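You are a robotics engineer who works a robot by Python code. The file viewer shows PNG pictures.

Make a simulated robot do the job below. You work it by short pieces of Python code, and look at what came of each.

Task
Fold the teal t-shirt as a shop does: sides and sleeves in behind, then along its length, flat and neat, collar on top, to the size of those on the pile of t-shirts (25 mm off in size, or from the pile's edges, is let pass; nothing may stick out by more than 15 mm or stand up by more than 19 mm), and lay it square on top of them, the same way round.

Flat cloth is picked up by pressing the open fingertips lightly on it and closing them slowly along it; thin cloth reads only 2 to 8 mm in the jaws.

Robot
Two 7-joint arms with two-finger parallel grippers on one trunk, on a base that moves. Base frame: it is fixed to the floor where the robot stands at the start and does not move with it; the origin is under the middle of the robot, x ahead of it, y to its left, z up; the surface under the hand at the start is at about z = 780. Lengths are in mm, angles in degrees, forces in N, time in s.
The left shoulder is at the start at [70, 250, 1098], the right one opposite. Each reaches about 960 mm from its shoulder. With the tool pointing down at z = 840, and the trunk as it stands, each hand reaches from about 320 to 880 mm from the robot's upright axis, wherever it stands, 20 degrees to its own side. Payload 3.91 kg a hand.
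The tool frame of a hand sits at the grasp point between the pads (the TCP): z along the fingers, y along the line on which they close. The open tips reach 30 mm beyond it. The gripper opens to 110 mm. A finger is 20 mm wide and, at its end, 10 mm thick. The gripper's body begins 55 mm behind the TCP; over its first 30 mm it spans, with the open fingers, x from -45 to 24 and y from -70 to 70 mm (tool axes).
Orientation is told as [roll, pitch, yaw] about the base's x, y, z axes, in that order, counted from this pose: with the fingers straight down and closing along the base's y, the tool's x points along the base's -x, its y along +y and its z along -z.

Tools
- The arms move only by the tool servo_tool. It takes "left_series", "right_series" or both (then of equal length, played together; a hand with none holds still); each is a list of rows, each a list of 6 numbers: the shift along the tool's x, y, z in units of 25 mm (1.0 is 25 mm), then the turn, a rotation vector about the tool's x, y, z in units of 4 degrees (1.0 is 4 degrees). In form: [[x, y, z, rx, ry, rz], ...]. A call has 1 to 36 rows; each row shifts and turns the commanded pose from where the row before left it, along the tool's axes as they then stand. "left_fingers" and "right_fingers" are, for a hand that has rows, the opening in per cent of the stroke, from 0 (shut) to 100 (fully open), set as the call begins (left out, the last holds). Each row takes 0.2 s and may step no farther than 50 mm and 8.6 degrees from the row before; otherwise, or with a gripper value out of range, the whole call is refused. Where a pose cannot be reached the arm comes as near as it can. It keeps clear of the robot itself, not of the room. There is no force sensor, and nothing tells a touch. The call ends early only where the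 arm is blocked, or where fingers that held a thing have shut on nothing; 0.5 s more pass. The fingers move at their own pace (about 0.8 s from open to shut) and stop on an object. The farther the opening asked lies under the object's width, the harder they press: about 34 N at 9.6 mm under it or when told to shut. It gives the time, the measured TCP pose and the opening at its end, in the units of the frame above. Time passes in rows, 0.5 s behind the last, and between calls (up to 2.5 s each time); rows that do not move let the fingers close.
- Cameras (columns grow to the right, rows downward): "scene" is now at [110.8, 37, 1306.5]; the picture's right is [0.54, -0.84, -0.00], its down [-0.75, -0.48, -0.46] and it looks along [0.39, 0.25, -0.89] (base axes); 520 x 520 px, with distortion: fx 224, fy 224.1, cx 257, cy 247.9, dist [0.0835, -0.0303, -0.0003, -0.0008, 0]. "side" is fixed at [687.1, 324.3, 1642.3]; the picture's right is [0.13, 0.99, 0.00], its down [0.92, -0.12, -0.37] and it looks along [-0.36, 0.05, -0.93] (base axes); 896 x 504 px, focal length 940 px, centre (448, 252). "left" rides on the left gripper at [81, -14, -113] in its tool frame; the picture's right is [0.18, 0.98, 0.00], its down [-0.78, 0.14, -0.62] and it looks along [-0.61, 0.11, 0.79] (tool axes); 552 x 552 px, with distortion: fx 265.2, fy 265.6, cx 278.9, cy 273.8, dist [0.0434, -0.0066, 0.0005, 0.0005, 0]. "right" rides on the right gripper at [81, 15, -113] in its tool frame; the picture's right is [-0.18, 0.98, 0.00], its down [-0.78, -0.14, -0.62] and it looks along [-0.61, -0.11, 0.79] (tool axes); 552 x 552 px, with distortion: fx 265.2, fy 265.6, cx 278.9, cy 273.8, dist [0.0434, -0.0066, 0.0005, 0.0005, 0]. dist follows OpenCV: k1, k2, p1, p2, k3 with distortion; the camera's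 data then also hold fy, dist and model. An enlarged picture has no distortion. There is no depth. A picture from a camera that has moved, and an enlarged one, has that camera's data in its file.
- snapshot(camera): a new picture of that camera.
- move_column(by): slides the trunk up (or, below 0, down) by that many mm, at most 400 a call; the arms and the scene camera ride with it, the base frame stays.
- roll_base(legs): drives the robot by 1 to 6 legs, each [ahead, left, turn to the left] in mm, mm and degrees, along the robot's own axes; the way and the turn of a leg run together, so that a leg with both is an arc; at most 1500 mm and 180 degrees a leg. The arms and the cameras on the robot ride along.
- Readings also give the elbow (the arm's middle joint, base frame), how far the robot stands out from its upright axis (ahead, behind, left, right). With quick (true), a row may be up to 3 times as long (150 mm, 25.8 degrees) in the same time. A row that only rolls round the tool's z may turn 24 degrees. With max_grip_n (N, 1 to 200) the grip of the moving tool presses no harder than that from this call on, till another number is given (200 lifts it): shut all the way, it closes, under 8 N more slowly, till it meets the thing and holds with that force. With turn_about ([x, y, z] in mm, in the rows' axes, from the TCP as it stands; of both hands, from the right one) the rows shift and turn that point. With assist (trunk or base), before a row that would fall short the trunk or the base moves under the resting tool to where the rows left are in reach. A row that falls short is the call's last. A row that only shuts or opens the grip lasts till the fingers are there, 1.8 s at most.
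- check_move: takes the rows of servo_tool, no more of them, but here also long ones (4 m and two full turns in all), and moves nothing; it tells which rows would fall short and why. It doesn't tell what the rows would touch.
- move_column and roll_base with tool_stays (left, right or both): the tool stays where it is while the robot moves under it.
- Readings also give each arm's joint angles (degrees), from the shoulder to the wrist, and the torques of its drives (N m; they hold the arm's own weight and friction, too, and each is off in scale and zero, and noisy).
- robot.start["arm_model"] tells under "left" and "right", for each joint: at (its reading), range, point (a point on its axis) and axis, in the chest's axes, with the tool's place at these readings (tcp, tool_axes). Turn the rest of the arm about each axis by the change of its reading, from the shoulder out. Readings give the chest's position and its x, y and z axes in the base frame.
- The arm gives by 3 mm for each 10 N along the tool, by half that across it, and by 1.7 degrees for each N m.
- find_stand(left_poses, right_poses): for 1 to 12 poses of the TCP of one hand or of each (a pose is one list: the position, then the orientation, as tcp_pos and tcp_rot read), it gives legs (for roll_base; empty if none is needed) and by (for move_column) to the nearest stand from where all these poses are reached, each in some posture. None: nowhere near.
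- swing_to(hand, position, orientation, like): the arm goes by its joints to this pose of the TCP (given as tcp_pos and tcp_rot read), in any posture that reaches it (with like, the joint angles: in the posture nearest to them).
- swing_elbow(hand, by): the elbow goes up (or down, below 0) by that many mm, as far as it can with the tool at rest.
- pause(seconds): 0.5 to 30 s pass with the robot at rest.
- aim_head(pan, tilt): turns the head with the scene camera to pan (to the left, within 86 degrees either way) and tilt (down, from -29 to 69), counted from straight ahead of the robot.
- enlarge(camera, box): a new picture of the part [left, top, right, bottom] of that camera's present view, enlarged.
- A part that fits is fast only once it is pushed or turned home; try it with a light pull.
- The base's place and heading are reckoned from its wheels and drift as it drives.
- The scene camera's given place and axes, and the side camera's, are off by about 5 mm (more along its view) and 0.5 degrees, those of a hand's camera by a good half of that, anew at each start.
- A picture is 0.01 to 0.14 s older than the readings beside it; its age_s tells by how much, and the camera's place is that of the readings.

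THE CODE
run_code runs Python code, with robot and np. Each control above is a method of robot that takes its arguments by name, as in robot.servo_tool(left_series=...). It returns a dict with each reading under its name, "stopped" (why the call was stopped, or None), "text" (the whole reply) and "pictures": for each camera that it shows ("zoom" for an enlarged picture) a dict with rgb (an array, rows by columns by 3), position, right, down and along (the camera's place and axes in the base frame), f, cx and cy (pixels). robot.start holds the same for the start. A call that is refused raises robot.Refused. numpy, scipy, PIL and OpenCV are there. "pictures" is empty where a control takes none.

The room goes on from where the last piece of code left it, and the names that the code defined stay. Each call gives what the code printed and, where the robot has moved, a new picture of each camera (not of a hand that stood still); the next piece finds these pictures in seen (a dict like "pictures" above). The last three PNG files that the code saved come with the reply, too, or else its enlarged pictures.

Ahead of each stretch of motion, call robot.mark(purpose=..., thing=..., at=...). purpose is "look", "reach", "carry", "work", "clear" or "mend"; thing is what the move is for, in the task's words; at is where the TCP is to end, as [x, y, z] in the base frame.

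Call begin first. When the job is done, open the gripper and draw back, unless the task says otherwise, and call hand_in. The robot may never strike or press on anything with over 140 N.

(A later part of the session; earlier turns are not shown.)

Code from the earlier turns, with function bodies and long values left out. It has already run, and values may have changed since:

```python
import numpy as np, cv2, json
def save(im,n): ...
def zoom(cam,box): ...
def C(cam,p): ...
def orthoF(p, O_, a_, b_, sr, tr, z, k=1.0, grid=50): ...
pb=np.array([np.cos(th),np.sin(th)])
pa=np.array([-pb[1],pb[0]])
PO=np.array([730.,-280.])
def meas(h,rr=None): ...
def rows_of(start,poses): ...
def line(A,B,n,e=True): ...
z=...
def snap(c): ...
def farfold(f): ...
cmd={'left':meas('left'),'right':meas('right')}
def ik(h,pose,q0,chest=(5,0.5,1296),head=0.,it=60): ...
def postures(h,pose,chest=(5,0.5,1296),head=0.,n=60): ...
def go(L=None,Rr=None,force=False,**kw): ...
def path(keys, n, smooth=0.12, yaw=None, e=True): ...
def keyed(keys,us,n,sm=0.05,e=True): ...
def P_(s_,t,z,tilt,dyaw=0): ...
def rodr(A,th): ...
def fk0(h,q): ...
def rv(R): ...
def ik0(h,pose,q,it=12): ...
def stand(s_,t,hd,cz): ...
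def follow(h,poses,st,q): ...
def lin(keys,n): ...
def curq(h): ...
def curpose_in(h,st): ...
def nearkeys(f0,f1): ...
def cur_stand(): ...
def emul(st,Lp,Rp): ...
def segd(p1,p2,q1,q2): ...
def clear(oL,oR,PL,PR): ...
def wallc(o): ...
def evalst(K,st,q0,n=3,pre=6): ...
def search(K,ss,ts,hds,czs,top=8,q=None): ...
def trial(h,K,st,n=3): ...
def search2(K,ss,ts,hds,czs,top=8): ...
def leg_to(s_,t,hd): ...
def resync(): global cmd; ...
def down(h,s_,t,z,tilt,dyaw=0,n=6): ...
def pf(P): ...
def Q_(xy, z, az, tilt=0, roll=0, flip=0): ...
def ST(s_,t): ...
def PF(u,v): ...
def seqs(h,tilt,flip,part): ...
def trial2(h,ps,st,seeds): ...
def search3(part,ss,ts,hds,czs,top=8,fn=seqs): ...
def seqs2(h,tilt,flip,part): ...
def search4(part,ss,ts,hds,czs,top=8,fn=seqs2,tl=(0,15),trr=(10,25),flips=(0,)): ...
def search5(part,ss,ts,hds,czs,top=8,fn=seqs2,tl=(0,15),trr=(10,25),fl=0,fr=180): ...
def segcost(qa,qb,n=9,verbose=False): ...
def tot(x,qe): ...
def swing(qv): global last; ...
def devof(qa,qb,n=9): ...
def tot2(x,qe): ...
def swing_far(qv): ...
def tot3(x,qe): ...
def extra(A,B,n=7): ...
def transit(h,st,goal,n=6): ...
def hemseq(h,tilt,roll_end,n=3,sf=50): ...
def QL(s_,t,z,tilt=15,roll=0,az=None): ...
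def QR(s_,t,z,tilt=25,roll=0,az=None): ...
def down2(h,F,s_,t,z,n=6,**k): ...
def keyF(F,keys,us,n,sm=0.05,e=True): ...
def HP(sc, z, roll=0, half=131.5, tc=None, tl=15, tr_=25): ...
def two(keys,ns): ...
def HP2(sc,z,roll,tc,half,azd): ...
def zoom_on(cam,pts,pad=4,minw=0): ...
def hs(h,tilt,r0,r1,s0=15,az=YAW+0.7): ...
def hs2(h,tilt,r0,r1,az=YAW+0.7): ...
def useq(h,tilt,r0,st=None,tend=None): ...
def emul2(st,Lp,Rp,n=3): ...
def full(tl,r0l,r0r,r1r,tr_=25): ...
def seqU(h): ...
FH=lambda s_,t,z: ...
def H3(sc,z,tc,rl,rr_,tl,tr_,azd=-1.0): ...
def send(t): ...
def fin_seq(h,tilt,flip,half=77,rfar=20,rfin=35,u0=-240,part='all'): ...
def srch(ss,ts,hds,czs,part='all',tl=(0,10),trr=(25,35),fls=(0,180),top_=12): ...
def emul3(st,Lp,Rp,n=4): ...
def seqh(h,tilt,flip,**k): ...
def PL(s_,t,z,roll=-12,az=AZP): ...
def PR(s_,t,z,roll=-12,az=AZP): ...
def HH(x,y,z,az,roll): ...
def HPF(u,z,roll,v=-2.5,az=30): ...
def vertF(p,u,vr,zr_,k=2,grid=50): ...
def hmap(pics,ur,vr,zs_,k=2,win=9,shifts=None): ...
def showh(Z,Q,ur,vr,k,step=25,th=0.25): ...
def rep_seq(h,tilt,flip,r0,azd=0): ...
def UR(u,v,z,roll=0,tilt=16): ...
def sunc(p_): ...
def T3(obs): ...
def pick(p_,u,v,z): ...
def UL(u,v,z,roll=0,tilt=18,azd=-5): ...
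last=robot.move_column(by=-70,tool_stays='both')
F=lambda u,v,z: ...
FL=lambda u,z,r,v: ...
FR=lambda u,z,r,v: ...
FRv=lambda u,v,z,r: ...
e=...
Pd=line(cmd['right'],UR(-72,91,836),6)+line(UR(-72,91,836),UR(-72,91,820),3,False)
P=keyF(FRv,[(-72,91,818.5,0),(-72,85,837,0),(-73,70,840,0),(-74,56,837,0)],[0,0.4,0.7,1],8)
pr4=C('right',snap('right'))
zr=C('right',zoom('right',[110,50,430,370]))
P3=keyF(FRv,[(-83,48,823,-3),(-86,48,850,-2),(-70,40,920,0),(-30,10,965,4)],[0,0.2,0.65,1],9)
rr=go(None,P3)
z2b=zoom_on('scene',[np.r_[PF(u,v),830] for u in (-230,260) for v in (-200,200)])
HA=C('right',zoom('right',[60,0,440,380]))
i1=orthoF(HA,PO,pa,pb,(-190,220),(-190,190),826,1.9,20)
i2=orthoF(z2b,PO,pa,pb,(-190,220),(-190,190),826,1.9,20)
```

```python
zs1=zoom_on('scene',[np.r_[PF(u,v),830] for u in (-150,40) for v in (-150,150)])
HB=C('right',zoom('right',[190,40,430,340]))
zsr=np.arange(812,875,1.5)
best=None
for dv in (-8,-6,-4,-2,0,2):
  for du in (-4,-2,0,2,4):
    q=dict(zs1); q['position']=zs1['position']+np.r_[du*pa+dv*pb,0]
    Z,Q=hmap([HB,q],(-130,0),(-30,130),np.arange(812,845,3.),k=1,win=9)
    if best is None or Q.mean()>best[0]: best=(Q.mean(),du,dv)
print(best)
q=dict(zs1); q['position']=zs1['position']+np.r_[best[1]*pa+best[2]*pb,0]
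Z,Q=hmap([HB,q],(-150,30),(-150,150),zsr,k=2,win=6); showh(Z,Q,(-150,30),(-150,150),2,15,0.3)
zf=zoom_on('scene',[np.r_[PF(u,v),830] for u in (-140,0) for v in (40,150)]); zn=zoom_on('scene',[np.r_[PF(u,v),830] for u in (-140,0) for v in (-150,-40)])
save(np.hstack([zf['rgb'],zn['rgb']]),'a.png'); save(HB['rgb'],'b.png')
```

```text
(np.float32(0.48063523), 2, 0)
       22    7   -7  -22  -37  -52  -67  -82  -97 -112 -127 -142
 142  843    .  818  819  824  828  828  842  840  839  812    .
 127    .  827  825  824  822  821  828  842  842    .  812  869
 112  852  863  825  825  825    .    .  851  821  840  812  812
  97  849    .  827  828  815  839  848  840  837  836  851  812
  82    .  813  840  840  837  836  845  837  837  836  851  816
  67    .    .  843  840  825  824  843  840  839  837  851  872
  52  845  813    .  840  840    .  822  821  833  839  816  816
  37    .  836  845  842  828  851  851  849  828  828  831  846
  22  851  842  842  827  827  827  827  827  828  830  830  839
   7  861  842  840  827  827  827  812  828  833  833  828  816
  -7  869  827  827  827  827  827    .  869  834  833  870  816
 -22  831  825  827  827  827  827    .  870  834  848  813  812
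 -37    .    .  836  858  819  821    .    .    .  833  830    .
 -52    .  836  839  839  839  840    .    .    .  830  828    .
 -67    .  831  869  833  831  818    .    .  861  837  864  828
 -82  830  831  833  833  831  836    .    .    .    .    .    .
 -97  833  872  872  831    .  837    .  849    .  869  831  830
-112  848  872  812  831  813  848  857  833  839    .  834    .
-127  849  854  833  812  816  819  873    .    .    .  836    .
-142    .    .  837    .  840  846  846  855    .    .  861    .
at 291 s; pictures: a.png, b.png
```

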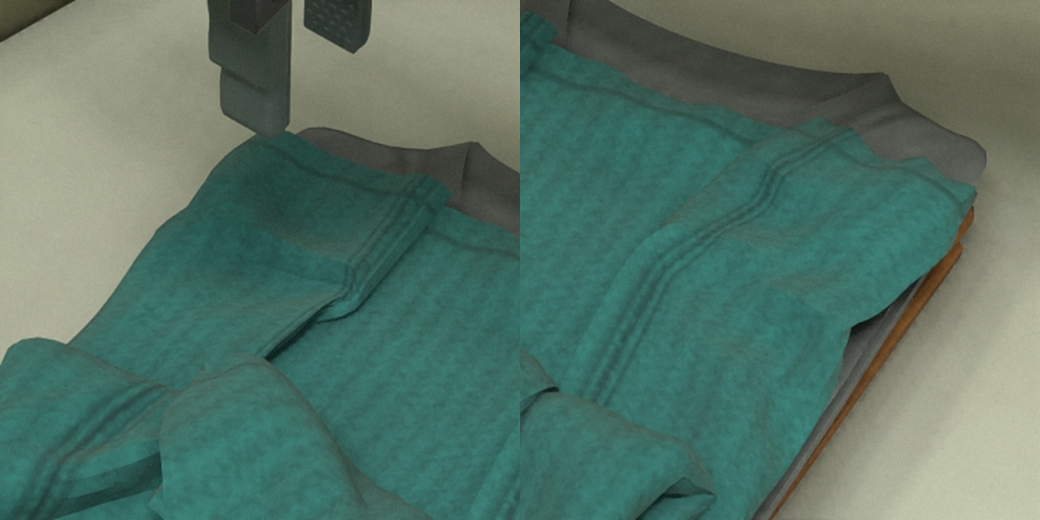

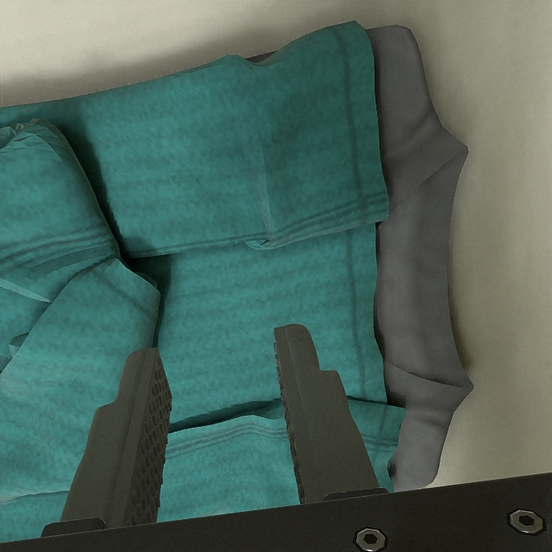

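```python
def press_at(F,h,zs0,zmin,need=0.9):
    z=zs0
    while True:
        e=(meas(h,last)[0]-cmd[h][0])[2]
        if e>=need or z<=zmin: return z,e
        z-=2.0 if e<0.2 else 1.2
        P=[F(z)]
        go(P if h=='left' else None,P if h=='right' else None,quiet=True)
robot.mark(purpose='work',thing='teal t-shirt (smooth far hem flap)',at=[float(x) for x in UR(-104,96,819)[0]])
P=line(cmd['right'],UR(-92,96,850),6)+line(UR(-92,96,850),UR(-92,96,818.5),4)
go(None,P,rf=0,quiet=True)
z,e=press_at(lambda z:UR(-92,96,z),'right',818.5,814); print(z,e)
P=line(cmd['right'],UR(-103,96,z-0.3),3,False)
go(None,P,quiet=True)
P=keyF(FRv,[(-103,96,z,0),(-105,94,850,0),(-98,0,880,0),(-92,-116,850,0)],[0,0.18,0.58,1],11)+line(UR(-92,-116,850),UR(-92,-116,819),4)
robot.mark(purpose='work',thing='teal t-shirt (smooth near hem flap)',at=[float(x) for x in UR(-105,-116,819)[0]])
go(None,P,quiet=True)
z,e=press_at(lambda z:UR(-92,-116,z),'right',819,812); print(z,e)
go(None,line(cmd['right'],UR(-105,-116,z-0.3),3,False),quiet=True)
P=keyF(FRv,[(-105,-116,z,0),(-106,-116,850,0),(-85,-110,915,2),(-30,-100,960,8)],[0,0.22,0.65,1],9)
robot.mark(purpose='reach',thing='teal t-shirt (near shoulder)',at=[float(x) for x in P[-1][0]])
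rr=go(None,P)
zf=zoom_on('scene',[np.r_[PF(u,v),830] for u in (-140,0) for v in (40,150)]); zn=zoom_on('scene',[np.r_[PF(u,v),830] for u in (-140,0) for v in (-150,-40)])
save(np.hstack([zf['rgb'],zn['rgb']]),'b.png')
z2b=zoom_on('scene',[np.r_[PF(u,v),830] for u in (-230,260) for v in (-200,200)])
HC=C('right',zoom('right',[60,0,440,380]))
i1=orthoF(HC,PO,pa,pb,(-190,260),(-190,190),826,1.8,20); i2=orthoF(z2b,PO,pa,pb,(-190,260),(-190,190),826,1.8,20)
save(np.hstack([i1,i2]),'a.png')
```

```text
Traceback (most recent call last):
  File "code184", line 11, in <module>
    go(None,P,rf=0,quiet=True)
    ~~^^^^^^^^^^^^^^^^^^^^^^^^
  File "code23", line 7, in go
    if 'every row is in reach' not in t: raise RuntimeError(t)
                                         ^^^^^^^^^^^^^^^^^^^^^
RuntimeError: right hand would fall short: row 6, 9 (row 6: joint 2 at its end (1 is at the shoulder); short by 4.0 mm and 0.0 degrees; the last pose is in reach with the trunk moved by -50.0 mm; with assist the robot looks for a place from which the rows are in reach)
at 291 s; pictures: scene, side
```

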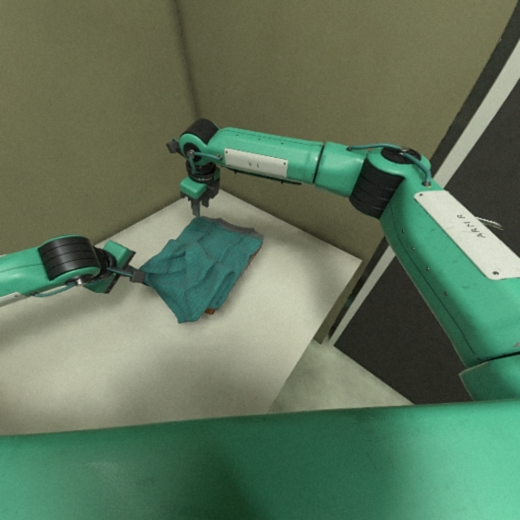

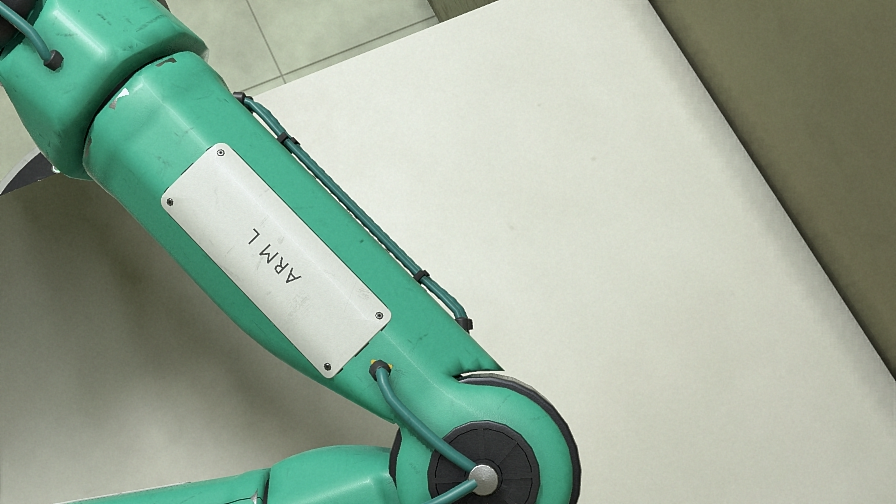

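```python
FT=lambda u,v,z,r,t: UR(u,v,z,r,t)
robot.mark(purpose='work',thing='teal t-shirt (smooth far hem flap)',at=[float(x) for x in UR(-104,96,819,0,24)[0]])
P=line(cmd['right'],UR(-92,96,850,0,24),6)+line(UR(-92,96,850,0,24),UR(-92,96,818.5,0,24),4)
t=go(None,P+[UR(-104,96,814,0,24)],check=True); print(t)
assert 'every row' in t
go(None,P,rf=0,quiet=True)
z,e=press_at(lambda z:UR(-92,96,z,0,24),'right',818.5,814); print(z,e)
go(None,line(cmd['right'],UR(-103,96,z-0.3,0,24),3,False),quiet=True)
P=keyF(FT,[(-103,96,z,0,24),(-105,94,850,0,24),(-98,0,880,0,20),(-92,-116,850,0,16)],[0,0.18,0.58,1],11)+line(UR(-92,-116,850),UR(-92,-116,819),4)
robot.mark(purpose='work',thing='teal t-shirt (smooth near hem flap)',at=[float(x) for x in UR(-105,-116,819)[0]])
print(round(wallc(follow('right',P,cur_stand(),curq('right')))))
go(None,P,quiet=True)
z,e=press_at(lambda z:UR(-92,-116,z),'right',819,812); print(z,e)
go(None,line(cmd['right'],UR(-105,-116,z-0.3),3,False),quiet=True)
P=keyF(FRv,[(-105,-116,z,0),(-106,-116,850,0),(-85,-110,915,2),(-30,-100,960,8)],[0,0.22,0.65,1],9)
robot.mark(purpose='reach',thing='teal t-shirt (near shoulder)',at=[float(x) for x in P[-1][0]])
rr=go(None,P)
zf=zoom_on('scene',[np.r_[PF(u,v),830] for u in (-140,0) for v in (40,150)]); zn=zoom_on('scene',[np.r_[PF(u,v),830] for u in (-140,0) for v in (-150,-40)])
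save(np.hstack([zf['rgb'],zn['rgb']]),'b.png')
z2b=zoom_on('scene',[np.r_[PF(u,v),830] for u in (-230,260) for v in (-200,200)])
HC=C('right',zoom('right',[60,0,440,380]))
i1=orthoF(HC,PO,pa,pb,(-190,260),(-190,190),826,1.8,20); i2=orthoF(z2b,PO,pa,pb,(-190,260),(-190,190),826,1.8,20)
save(np.hstack([i1,i2]),'a.png')
```

```text
every row is in reach
818.5 1.426269839963993
63
819 2.7057755636803904
t 301.1 stopped None chest [115.5, -67.9, 1161.7] base [112.5, -67.3, -30.4]
left tcp [721.1 -54.9 899.9] [-27.0, -15.9, 33.9] w 1.7 edge s,t,z [-22.2  85.2] 871.5 err [ 0.8 -0.  -0.5]
    q [67.6, 70.0, -82.2, 129.2, -133.3, 71.1, -54.0] tq [12.38, 8.4, 7.6, 0.65, -0.58, -0.35, -0.13] elb [608.8, 359.1, 1105.0]
right tcp [ 657.  -351.9  991.8] [8.4, 16.0, -148.1] w 0.0 edge s,t,z [-277.9  -65.6] 960.5 err [-0.4 -0.4  0.5]
    q [91.8, 18.8, -90.4, 95.1, -100.8, 76.7, 16.8] tq [29.55, 0.87, 5.58, -1.98, -0.17, -0.06, -0.14] elb [323.0, -607.1, 1174.1]
at 301 s; pictures: scene, right, side, b.png, a.png
```

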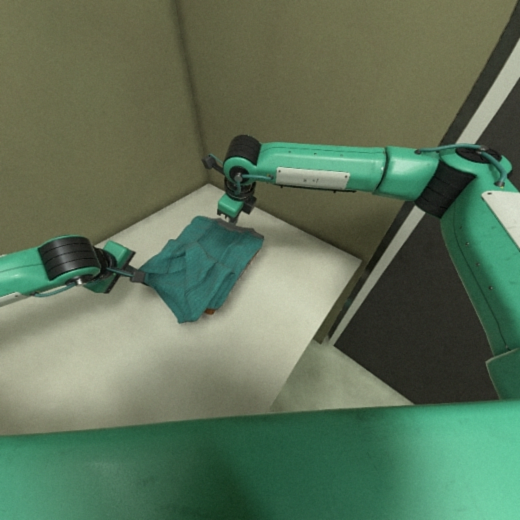

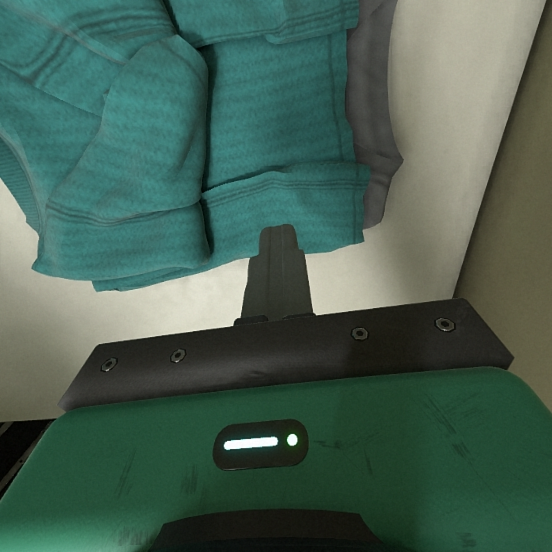

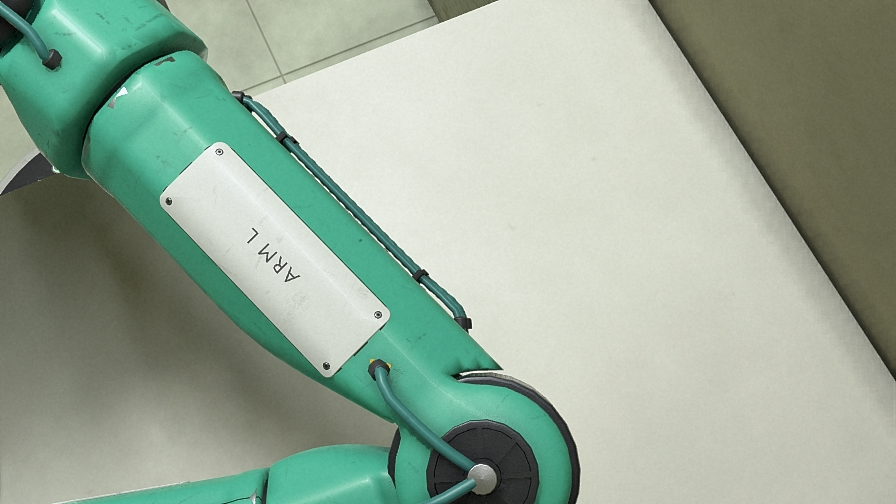

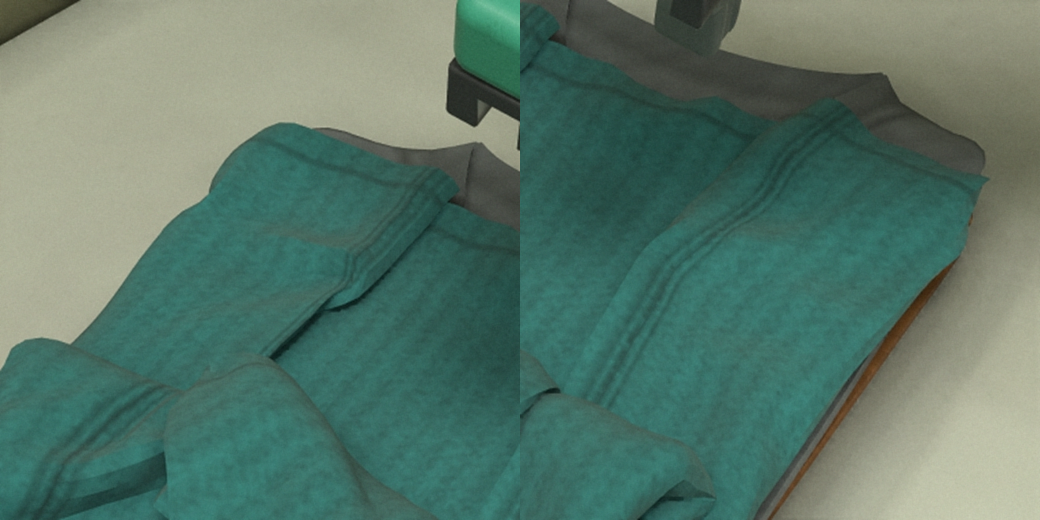

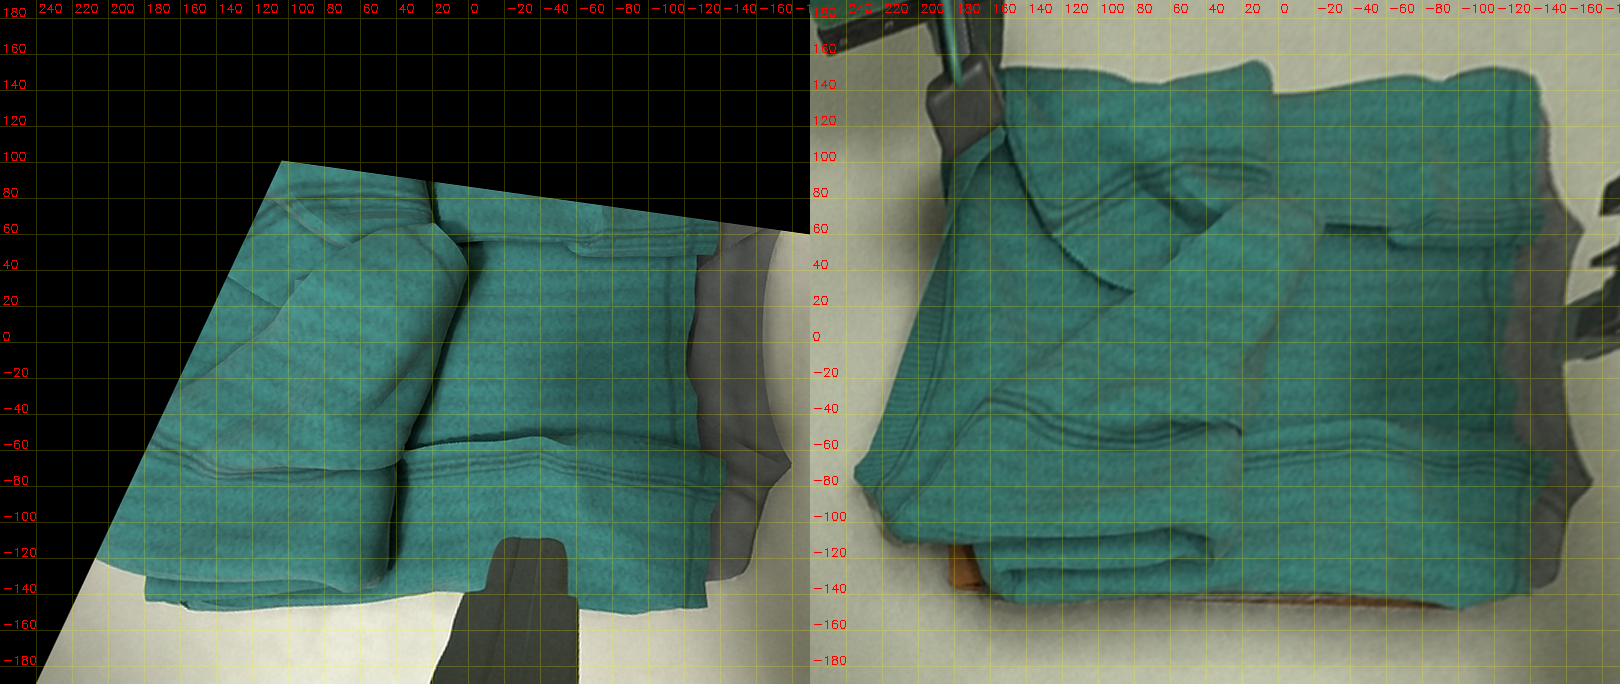

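```python
Pd=line(cmd['right'],UR(-106,-71,848,0,20),7)+line(UR(-106,-71,848,0,20),UR(-106,-71,821.5,0,20),4)
print(round(wallc(follow('right',Pd,cur_stand(),curq('right')))))
robot.mark(purpose='mend',thing='teal t-shirt (near hem corner)',at=[float(x) for x in Pd[-1][0]])
rr=go(None,Pd,rf=27)
zr=C('right',zoom('right',[190,130,390,330])); save(zr['rgb'],'a.png')
```

```text
68
t 303.6 stopped None chest [115.9, -68.3, 1161.7] base [112.5, -67.3, -30.4]
left tcp [721.1 -54.8 900. ] [-27.0, -15.9, 33.9] w 1.7 edge s,t,z [-22.1  85.3] 871.6 err [ 0.8  0.1 -0.4]
    q [67.6, 70.0, -82.2, 129.3, -133.3, 71.1, -54.0] tq [11.89, 9.09, 7.75, 0.2, -0.59, -0.54, -0.09] elb [608.0, 360.0, 1105.1]
right tcp [ 721.4 -408.1  853.3] [0.0, 20.1, -150.1] w 29.9 edge s,t,z [-345.8  -19.5] 821.7 err [ 0.6 -0.4  0.2]
    q [78.1, 16.7, -90.4, 73.9, -99.1, 62.9, -2.5] tq [32.01, 0.37, 4.28, 0.63, -0.11, -0.29, -0.06] elb [326.1, -593.1, 1082.1]
at 304 s; pictures: scene, right, side, a.png
```

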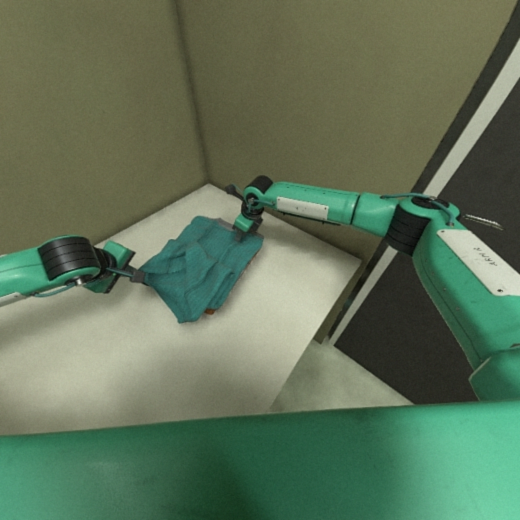

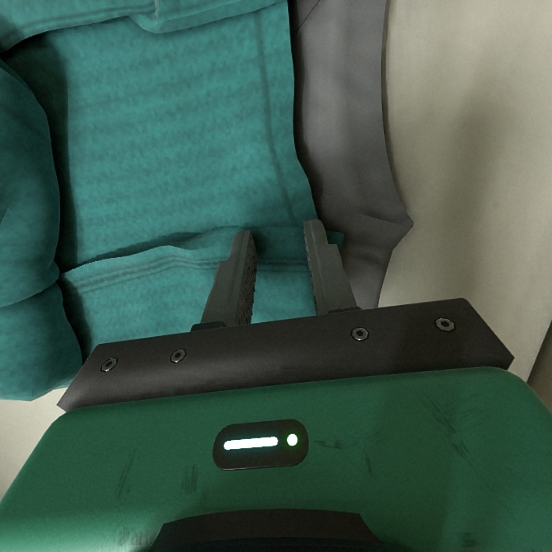

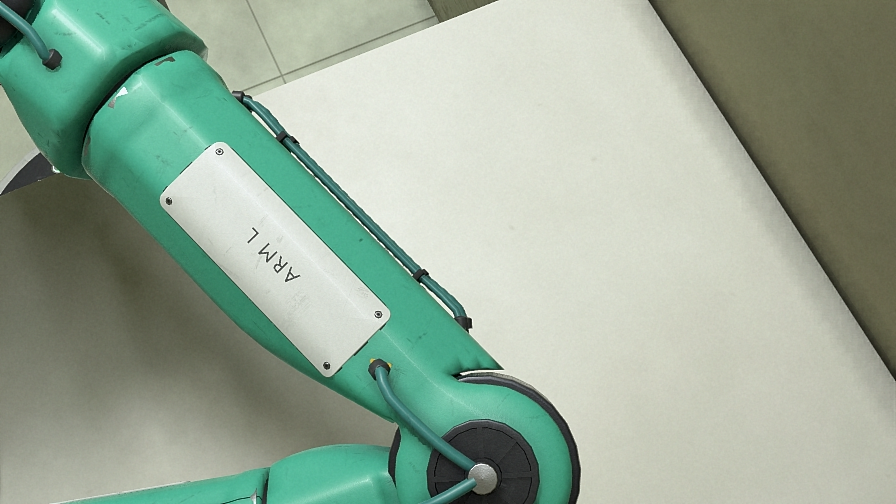

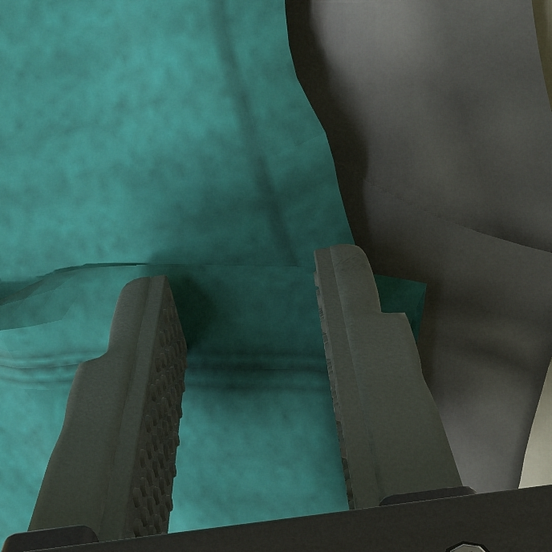

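```python
rr=go(None,[UR(-106,-71,820,0,20)]*7,rf=0,max_grip_n=20,quiet=True); print(rr['right_grip_width'],meas('right',rr)[0]-cmd['right'][0])
P=keyF(FT,[(-106,-71,820,0,20),(-106,-67,836,0,20),(-106,-56,839,0,20),(-106,-46,835,0,20)],[0,0.4,0.7,1],7)
rr=go(None,P,max_grip_n=200)
zn=zoom_on('scene',[np.r_[PF(u,v),830] for u in (-140,20) for v in (-150,0)])
zr=C('right',zoom('right',[130,80,430,380])); save(np.hstack([zr['rgb'],cv2.resize(zn['rgb'],(552,552))]),'a.png')
z2b=zoom_on('scene',[np.r_[PF(u,v),830] for u in (-230,260) for v in (-200,200)])
save(orthoF(z2b,PO,pa,pb,(-190,260),(-190,0),826,2.4,20),'b.png')
```

```text
2.0 [ 0.1 -0.2  1. ]
t 308.3 stopped None chest [116.1, -68.1, 1161.6] base [112.5, -67.3, -30.4]
left tcp [721.1 -54.8 900. ] [-27.0, -15.9, 33.9] w 1.7 edge s,t,z [-22.1  85.3] 871.6 err [ 0.8  0.1 -0.4]
    q [67.6, 70.0, -82.2, 129.3, -133.3, 71.1, -54.0] tq [11.9, 9.24, 7.58, 0.74, -0.52, -0.54, -0.06] elb [608.9, 360.0, 1105.2]
right tcp [ 742.6 -395.7  866.6] [-0.1, 19.8, -150.1] w 1.7 edge s,t,z [-340.2    4.3] 835.0 err [ 0.2 -0.5 -0. ]
    q [79.2, 12.9, -89.7, 69.3, -97.9, 64.4, -3.7] tq [33.16, 0.49, 4.71, 0.37, -0.14, -0.3, -0.09] elb [344.8, -573.9, 1088.1]
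at 308 s; pictures: scene, right, side, a.png, b.png
```

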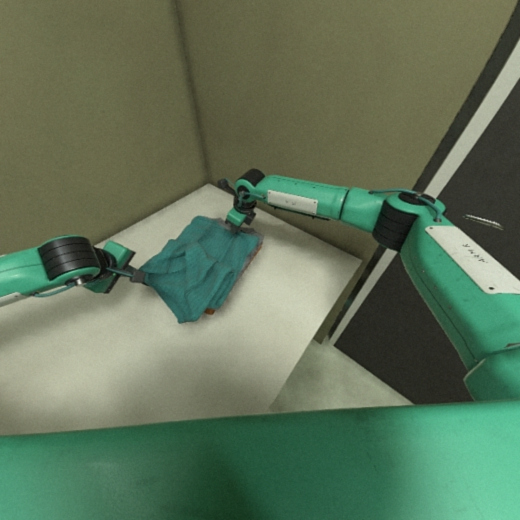

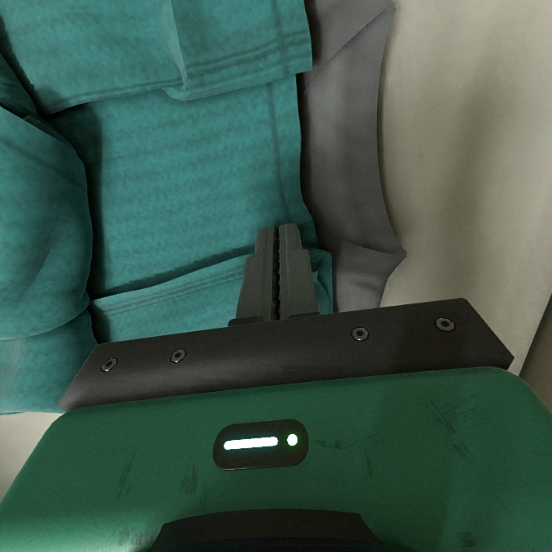

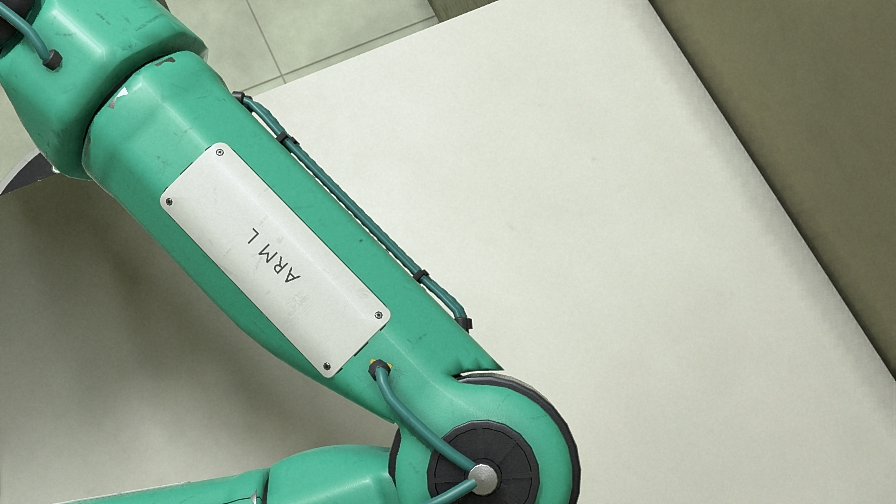

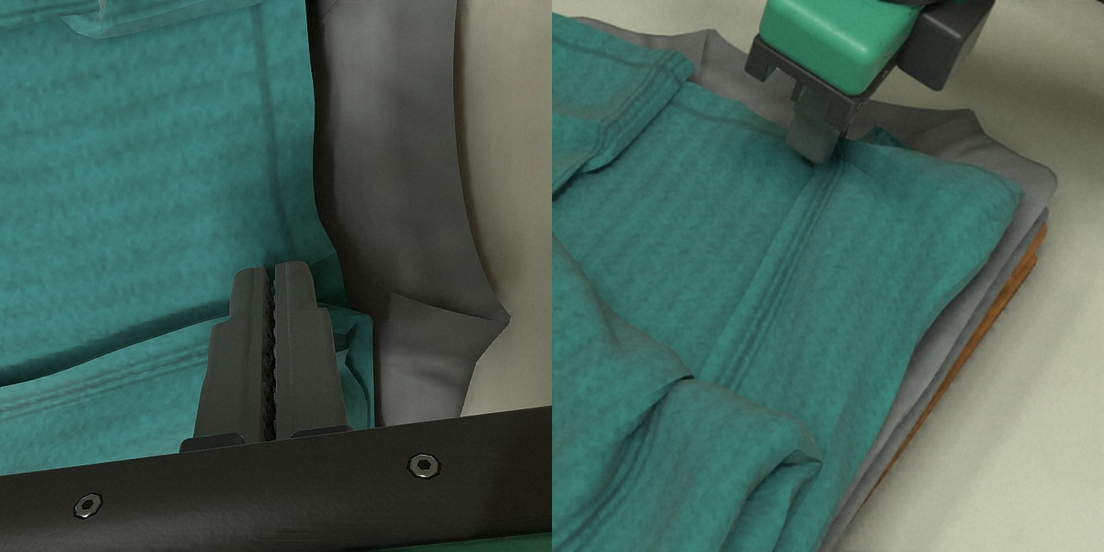

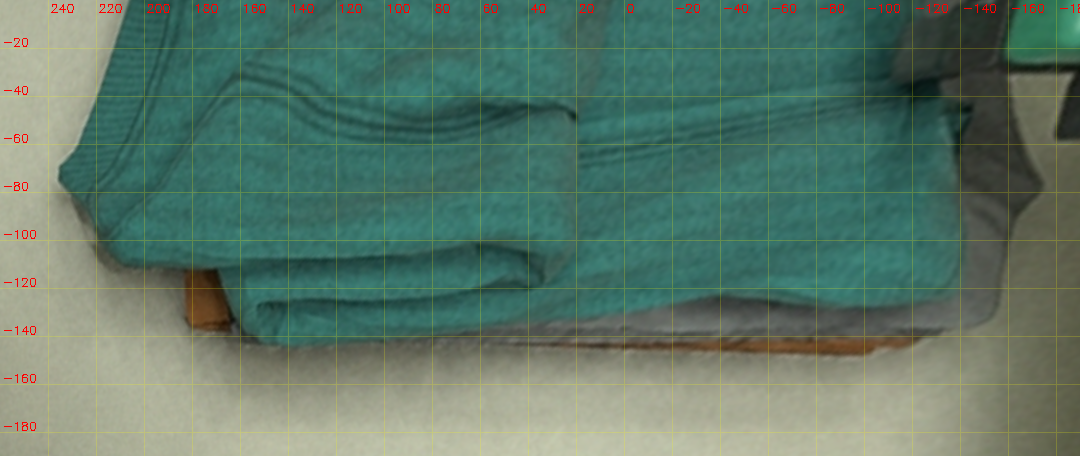

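```python
go(None,line(cmd['right'],UR(-107,-46,822.5,-2,20),3),quiet=True)
go(None,line(cmd['right'],UR(-110,-46,823,-2,20),3,False),rf=27,quiet=True)
P=keyF(FT,[(-110,-46,823,-2,20),(-111,-46,850,-1,20),(-85,-60,915,3,18),(-20,-85,960,10,16)],[0,0.22,0.62,1],9)
robot.mark(purpose='reach',thing='teal t-shirt (near shoulder)',at=[float(x) for x in P[-1][0]])
rr=go(None,P)
zn=zoom_on('scene',[np.r_[PF(u,v),830] for u in (-140,20) for v in (-150,0)])
z2b=zoom_on('scene',[np.r_[PF(u,v),830] for u in (-230,260) for v in (-200,200)])
HD=C('right',zoom('right',[60,0,440,380]))
save(np.hstack([HD['rgb'],cv2.resize(zn['rgb'],(552,552))]),'b.png')
i1=orthoF(HD,PO,pa,pb,(-190,260),(-190,190),826,1.8,20); i2=orthoF(z2b,PO,pa,pb,(-190,260),(-190,190),826,1.8,20)
save(np.hstack([i1,i2]),'a.png')
```

```text
t 312.6 stopped None chest [115.9, -67.9, 1161.6] base [112.5, -67.3, -30.4]
left tcp [721.2 -54.8 899.9] [-27.0, -15.9, 33.9] w 1.7 edge s,t,z [-22.1  85.4] 871.5 err [ 0.9  0.1 -0.5]
    q [67.6, 70.0, -82.2, 129.2, -133.3, 71.1, -54.0] tq [11.52, 8.92, 7.65, 0.38, -0.52, -0.56, -0.1] elb [609.1, 359.0, 1104.9]
right tcp [ 665.2 -334.6  991.2] [10.2, 15.8, -147.2] w 29.9 edge s,t,z [-264.8  -52.5] 960.1 err [ 0.4 -0.2  0.1]
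    q [92.5, 16.1, -91.4, 94.2, -102.1, 76.7, 18.2] tq [30.69, 1.16, 5.04, -1.51, -0.32, 0.15, -0.05] elb [336.0, -593.9, 1178.1]
at 313 s; pictures: scene, right, side, b.png, a.png
```

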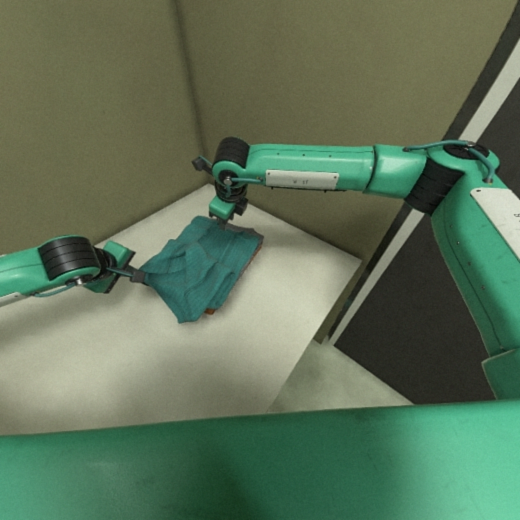

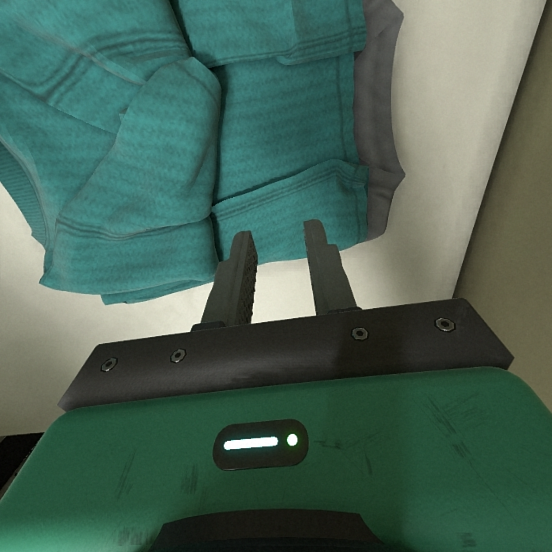

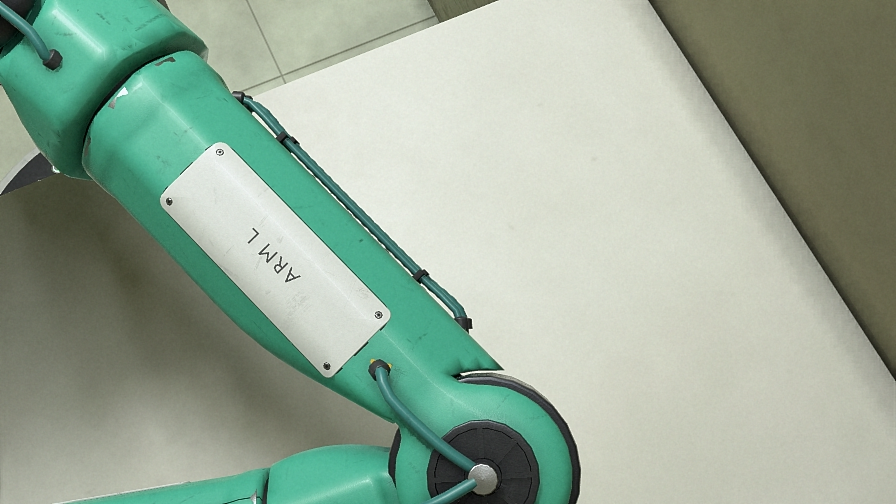

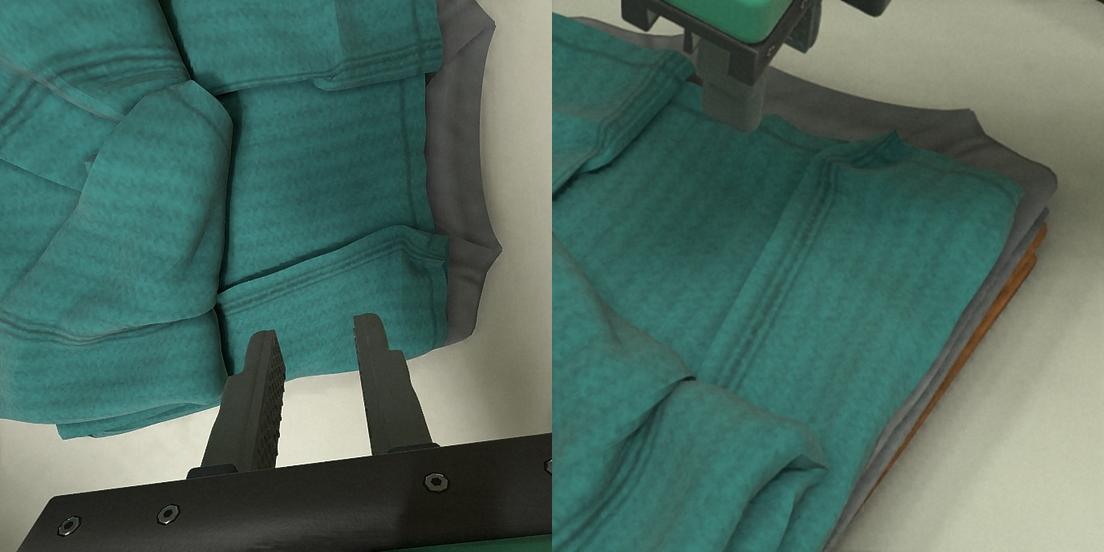

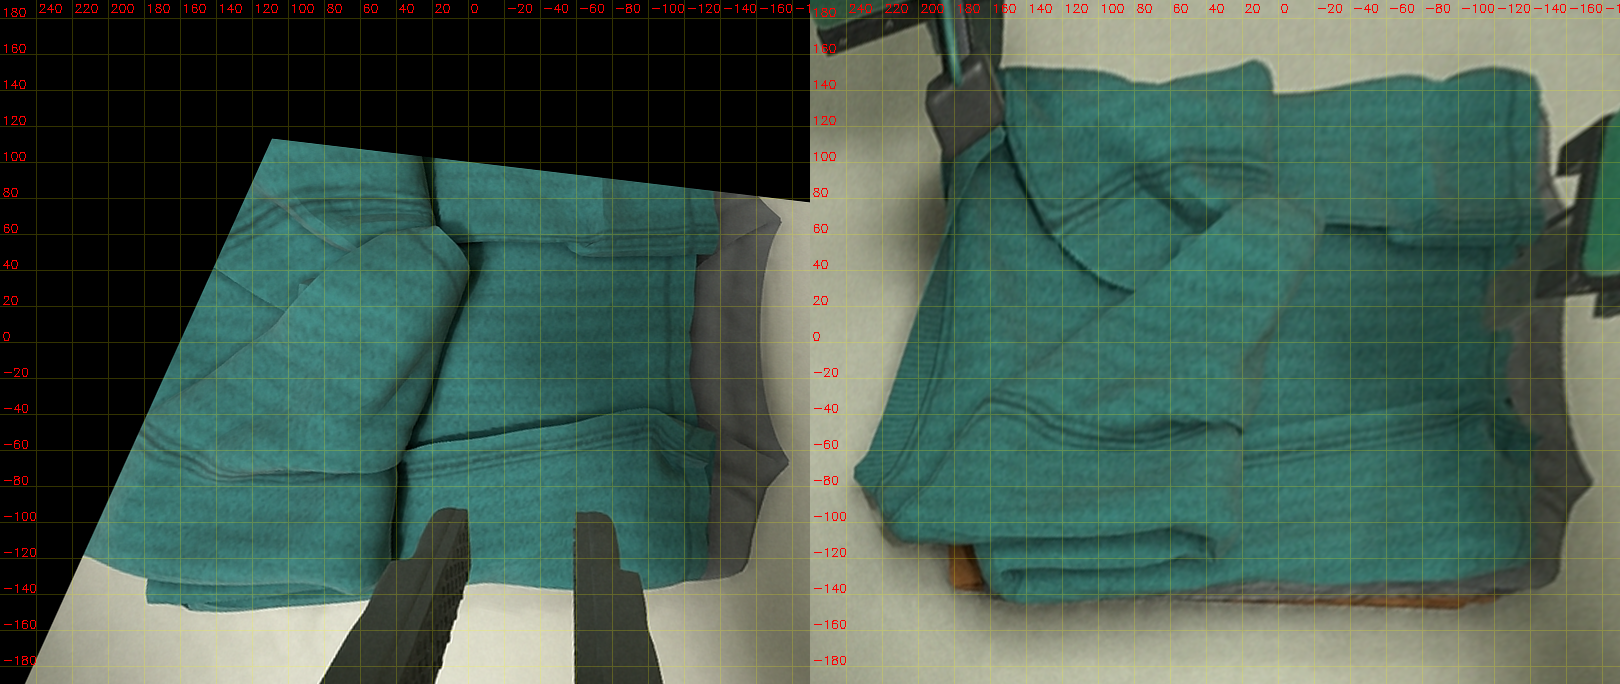

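```python
HE=C('right',zoom('right',[0,170,150,320]))
SE=zoom_on('scene',[np.r_[PF(u,v),835] for u in (140,250) for v in (-150,-40)])
def gridded(im,step=50):
    im=np.ascontiguousarray(im.copy())
    for x in range(0,im.shape[1],step): cv2.line(im,(x,0),(x,6),(255,0,0),1); cv2.putText(im,str(x),(x+1,16),0,0.35,(255,0,0),1)
    for y in range(0,im.shape[0],step): cv2.line(im,(0,y),(6,y),(255,0,0),1); cv2.putText(im,str(y),(8,y+4),0,0.35,(255,0,0),1)
    return im
save(gridded(HE['rgb']),'a.png'); save(gridded(SE['rgb']),'b.png')
LE=C('left',snap('left')); save(LE['rgb'],'c.png')
```

```text
at 314 s; pictures: a.png, b.png, c.png
```

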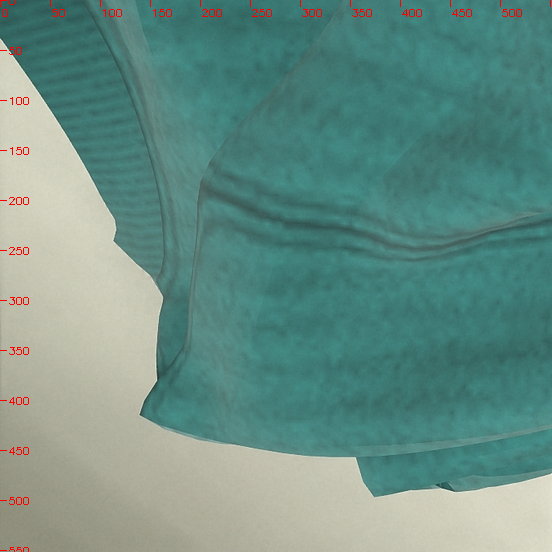

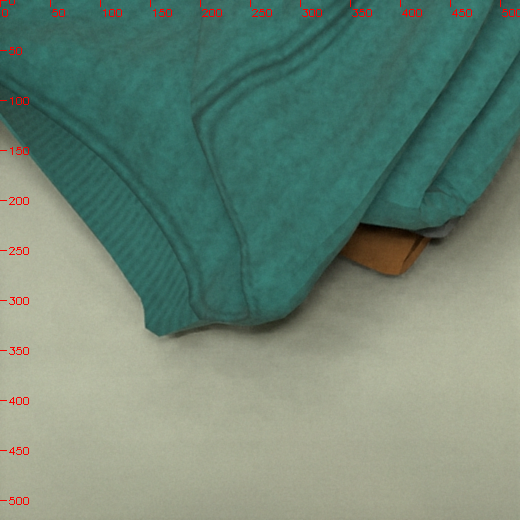

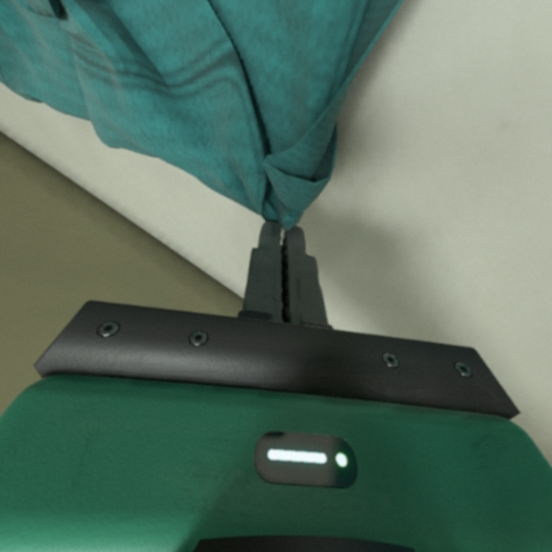

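```python
def shift(p,du,dv,dz=0):
    q=dict(p); q['position']=p['position']+np.r_[du*pa+dv*pb,dz]; return q
SEc=shift(SE,0,-4)
for nm,h,s in [('seam top',(203,182),(193,118)),('collar tip',(115,239),(146,328)),('collar tip2',(115,239),(160,336)),('corner',(141,413),(262,326)),('corner b',(141,413),(285,317)),('flap seam end',(165,368),(247,312)),('collar base',(160,285),(200,318)),('closed corner',(374,496),(437,226))]:
    print(nm,T3([(HE,*h),(SEc,*s)]))
```

```text
seam top (array([170.8, -46.4, 845.9]), array([1.3, 1.3]))
collar tip (array([230.3, -59.3, 801. ]), array([1.6, 1.6]))
collar tip2 (array([230.8, -61.6, 798. ]), array([4.2, 4.2]))
corner (array([ 221.3, -107.6,  832. ]), array([4.7, 4.7]))
corner b (array([ 217.4, -110. ,  833.8]), array([8.4, 8.4]))
flap seam end (array([216.6, -97. , 823.5]), array([3.5, 3.5]))
collar base (array([220.5, -75.3, 805.5]), array([2.8, 2.8]))
closed corner (array([ 166.8, -143.7,  839.2]), array([4.6, 4.6]))
at 314 s; pictures: none, as the robot has not moved
```

```python
print([j['range'] for j in robot.start['arm_model']['right']['joints']] if 'joints' in robot.start['arm_model']['right'] else robot.start['arm_model']['right'].keys())
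for roll in (45,55,62):
  for tilt in (16,26):
    P=keyF(FT,[(-20,-85,960,10,16),(120,-100,950,30,tilt),(225,-106,900,roll-5,tilt),(222,-106,846,roll,tilt)],[0,0.4,0.78,1],16)+line(UR(222,-106,846,roll,tilt),UR(190,-106,826,roll,tilt),4)
    o=follow('right',P,cur_stand(),curq('right'))
    print(roll,tilt,robot.check_move(right_series=rows_of(cmd['right'],P))['text'][:200],np.round(o[-1][0]),round(o[-1][1],1))
```

```text
dict_keys(['at', 'range', 'point', 'axis', 'slides', 'tcp', 'tool_axes'])
45 16 every row is in reach [  89.  -17. -119.  107. -131.   98.   65.] 0.1
45 26 every row is in reach [  87.  -13. -120.  113. -144.   97.   66.] 0.1
55 16 every row is in reach [  84.  -20. -121.  104. -138.  109.   63.] 0.1
55 26 every row is in reach [  88.  -19. -125.  110. -145.  104.   67.] 0.1
62 16 right hand would fall short: row 13, 14, 16 (row 13: joint 2, 6 at its end (1 is at the shoulder); short by 14.0 mm and 2.0 degrees; another posture of the arm reaches the last pose; with assist the r [  82.  -22. -123.  102. -142.  114.   62.] 0.1
62 26 every row is in reach [  83.  -20. -126.  108. -151.  111.   62.] 0.1
at 314 s; pictures: scene, side
```

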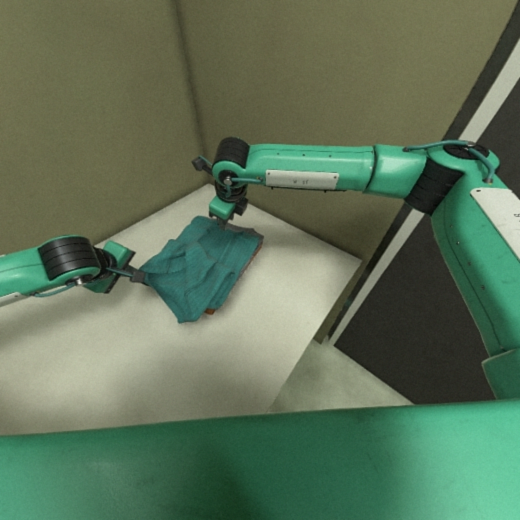

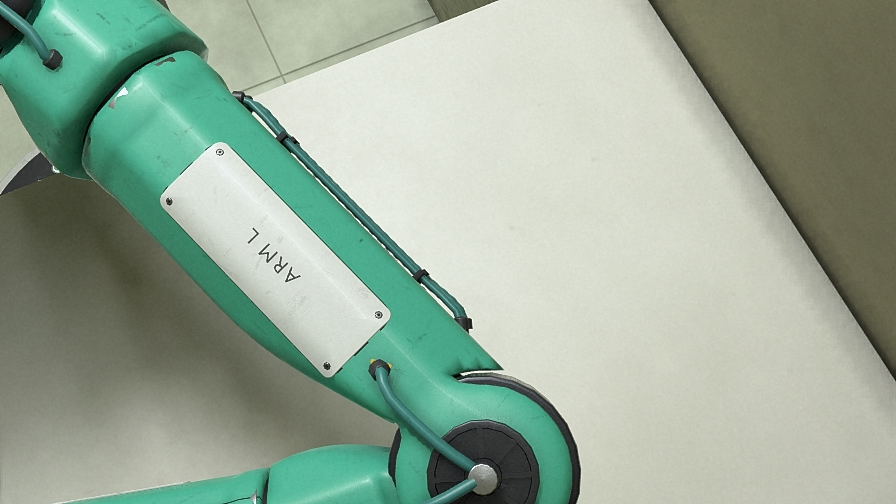

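```python
P=keyF(FT,[(-20,-85,960,10,16),(120,-100,945,30,16),(226,-106,895,50,16),(226,-106,850,55,16)],[0,0.4,0.8,1],16)
robot.mark(purpose='reach',thing='teal t-shirt (near shoulder)',at=[float(x) for x in P[-1][0]])
rr=go(None,P,rf=56)
HF=C('right',zoom('right',[150,90,410,350])); save(gridded(HF['rgb']),'a.png')
SF=zoom_on('scene',[np.r_[PF(u,v),835] for u in (140,280) for v in (-150,-40)]); save(gridded(SF['rgb']),'b.png')
```

```text
t 317.4 stopped None chest [115.6, -66.7, 1161.4] base [112.5, -67.3, -30.4]
left tcp [721.2 -54.7 900.2] [-27.0, -15.9, 33.9] w 1.7 edge s,t,z [-22.   85.4] 871.8 err [ 0.9  0.2 -0.2]
    q [67.7, 69.8, -82.1, 129.2, -133.2, 71.3, -54.0] tq [11.5, 8.8, 7.59, 0.46, -0.65, -0.57, -0.03] elb [608.9, 358.0, 1105.1]
right tcp [ 514.5 -113.7  868.2] [55.9, 9.2, -137.0] w 61.9 edge s,t,z [ -29.2 -126.9] 850.0 err [1.1 0.5 0.1]
    q [85.0, -23.4, -117.0, 105.5, -135.2, 113.7, 63.8] tq [18.75, 0.14, 3.73, -0.3, -0.48, 1.15, -0.14] elb [443.0, -347.0, 1120.9]
at 318 s; pictures: scene, right, side, a.png, b.png
```

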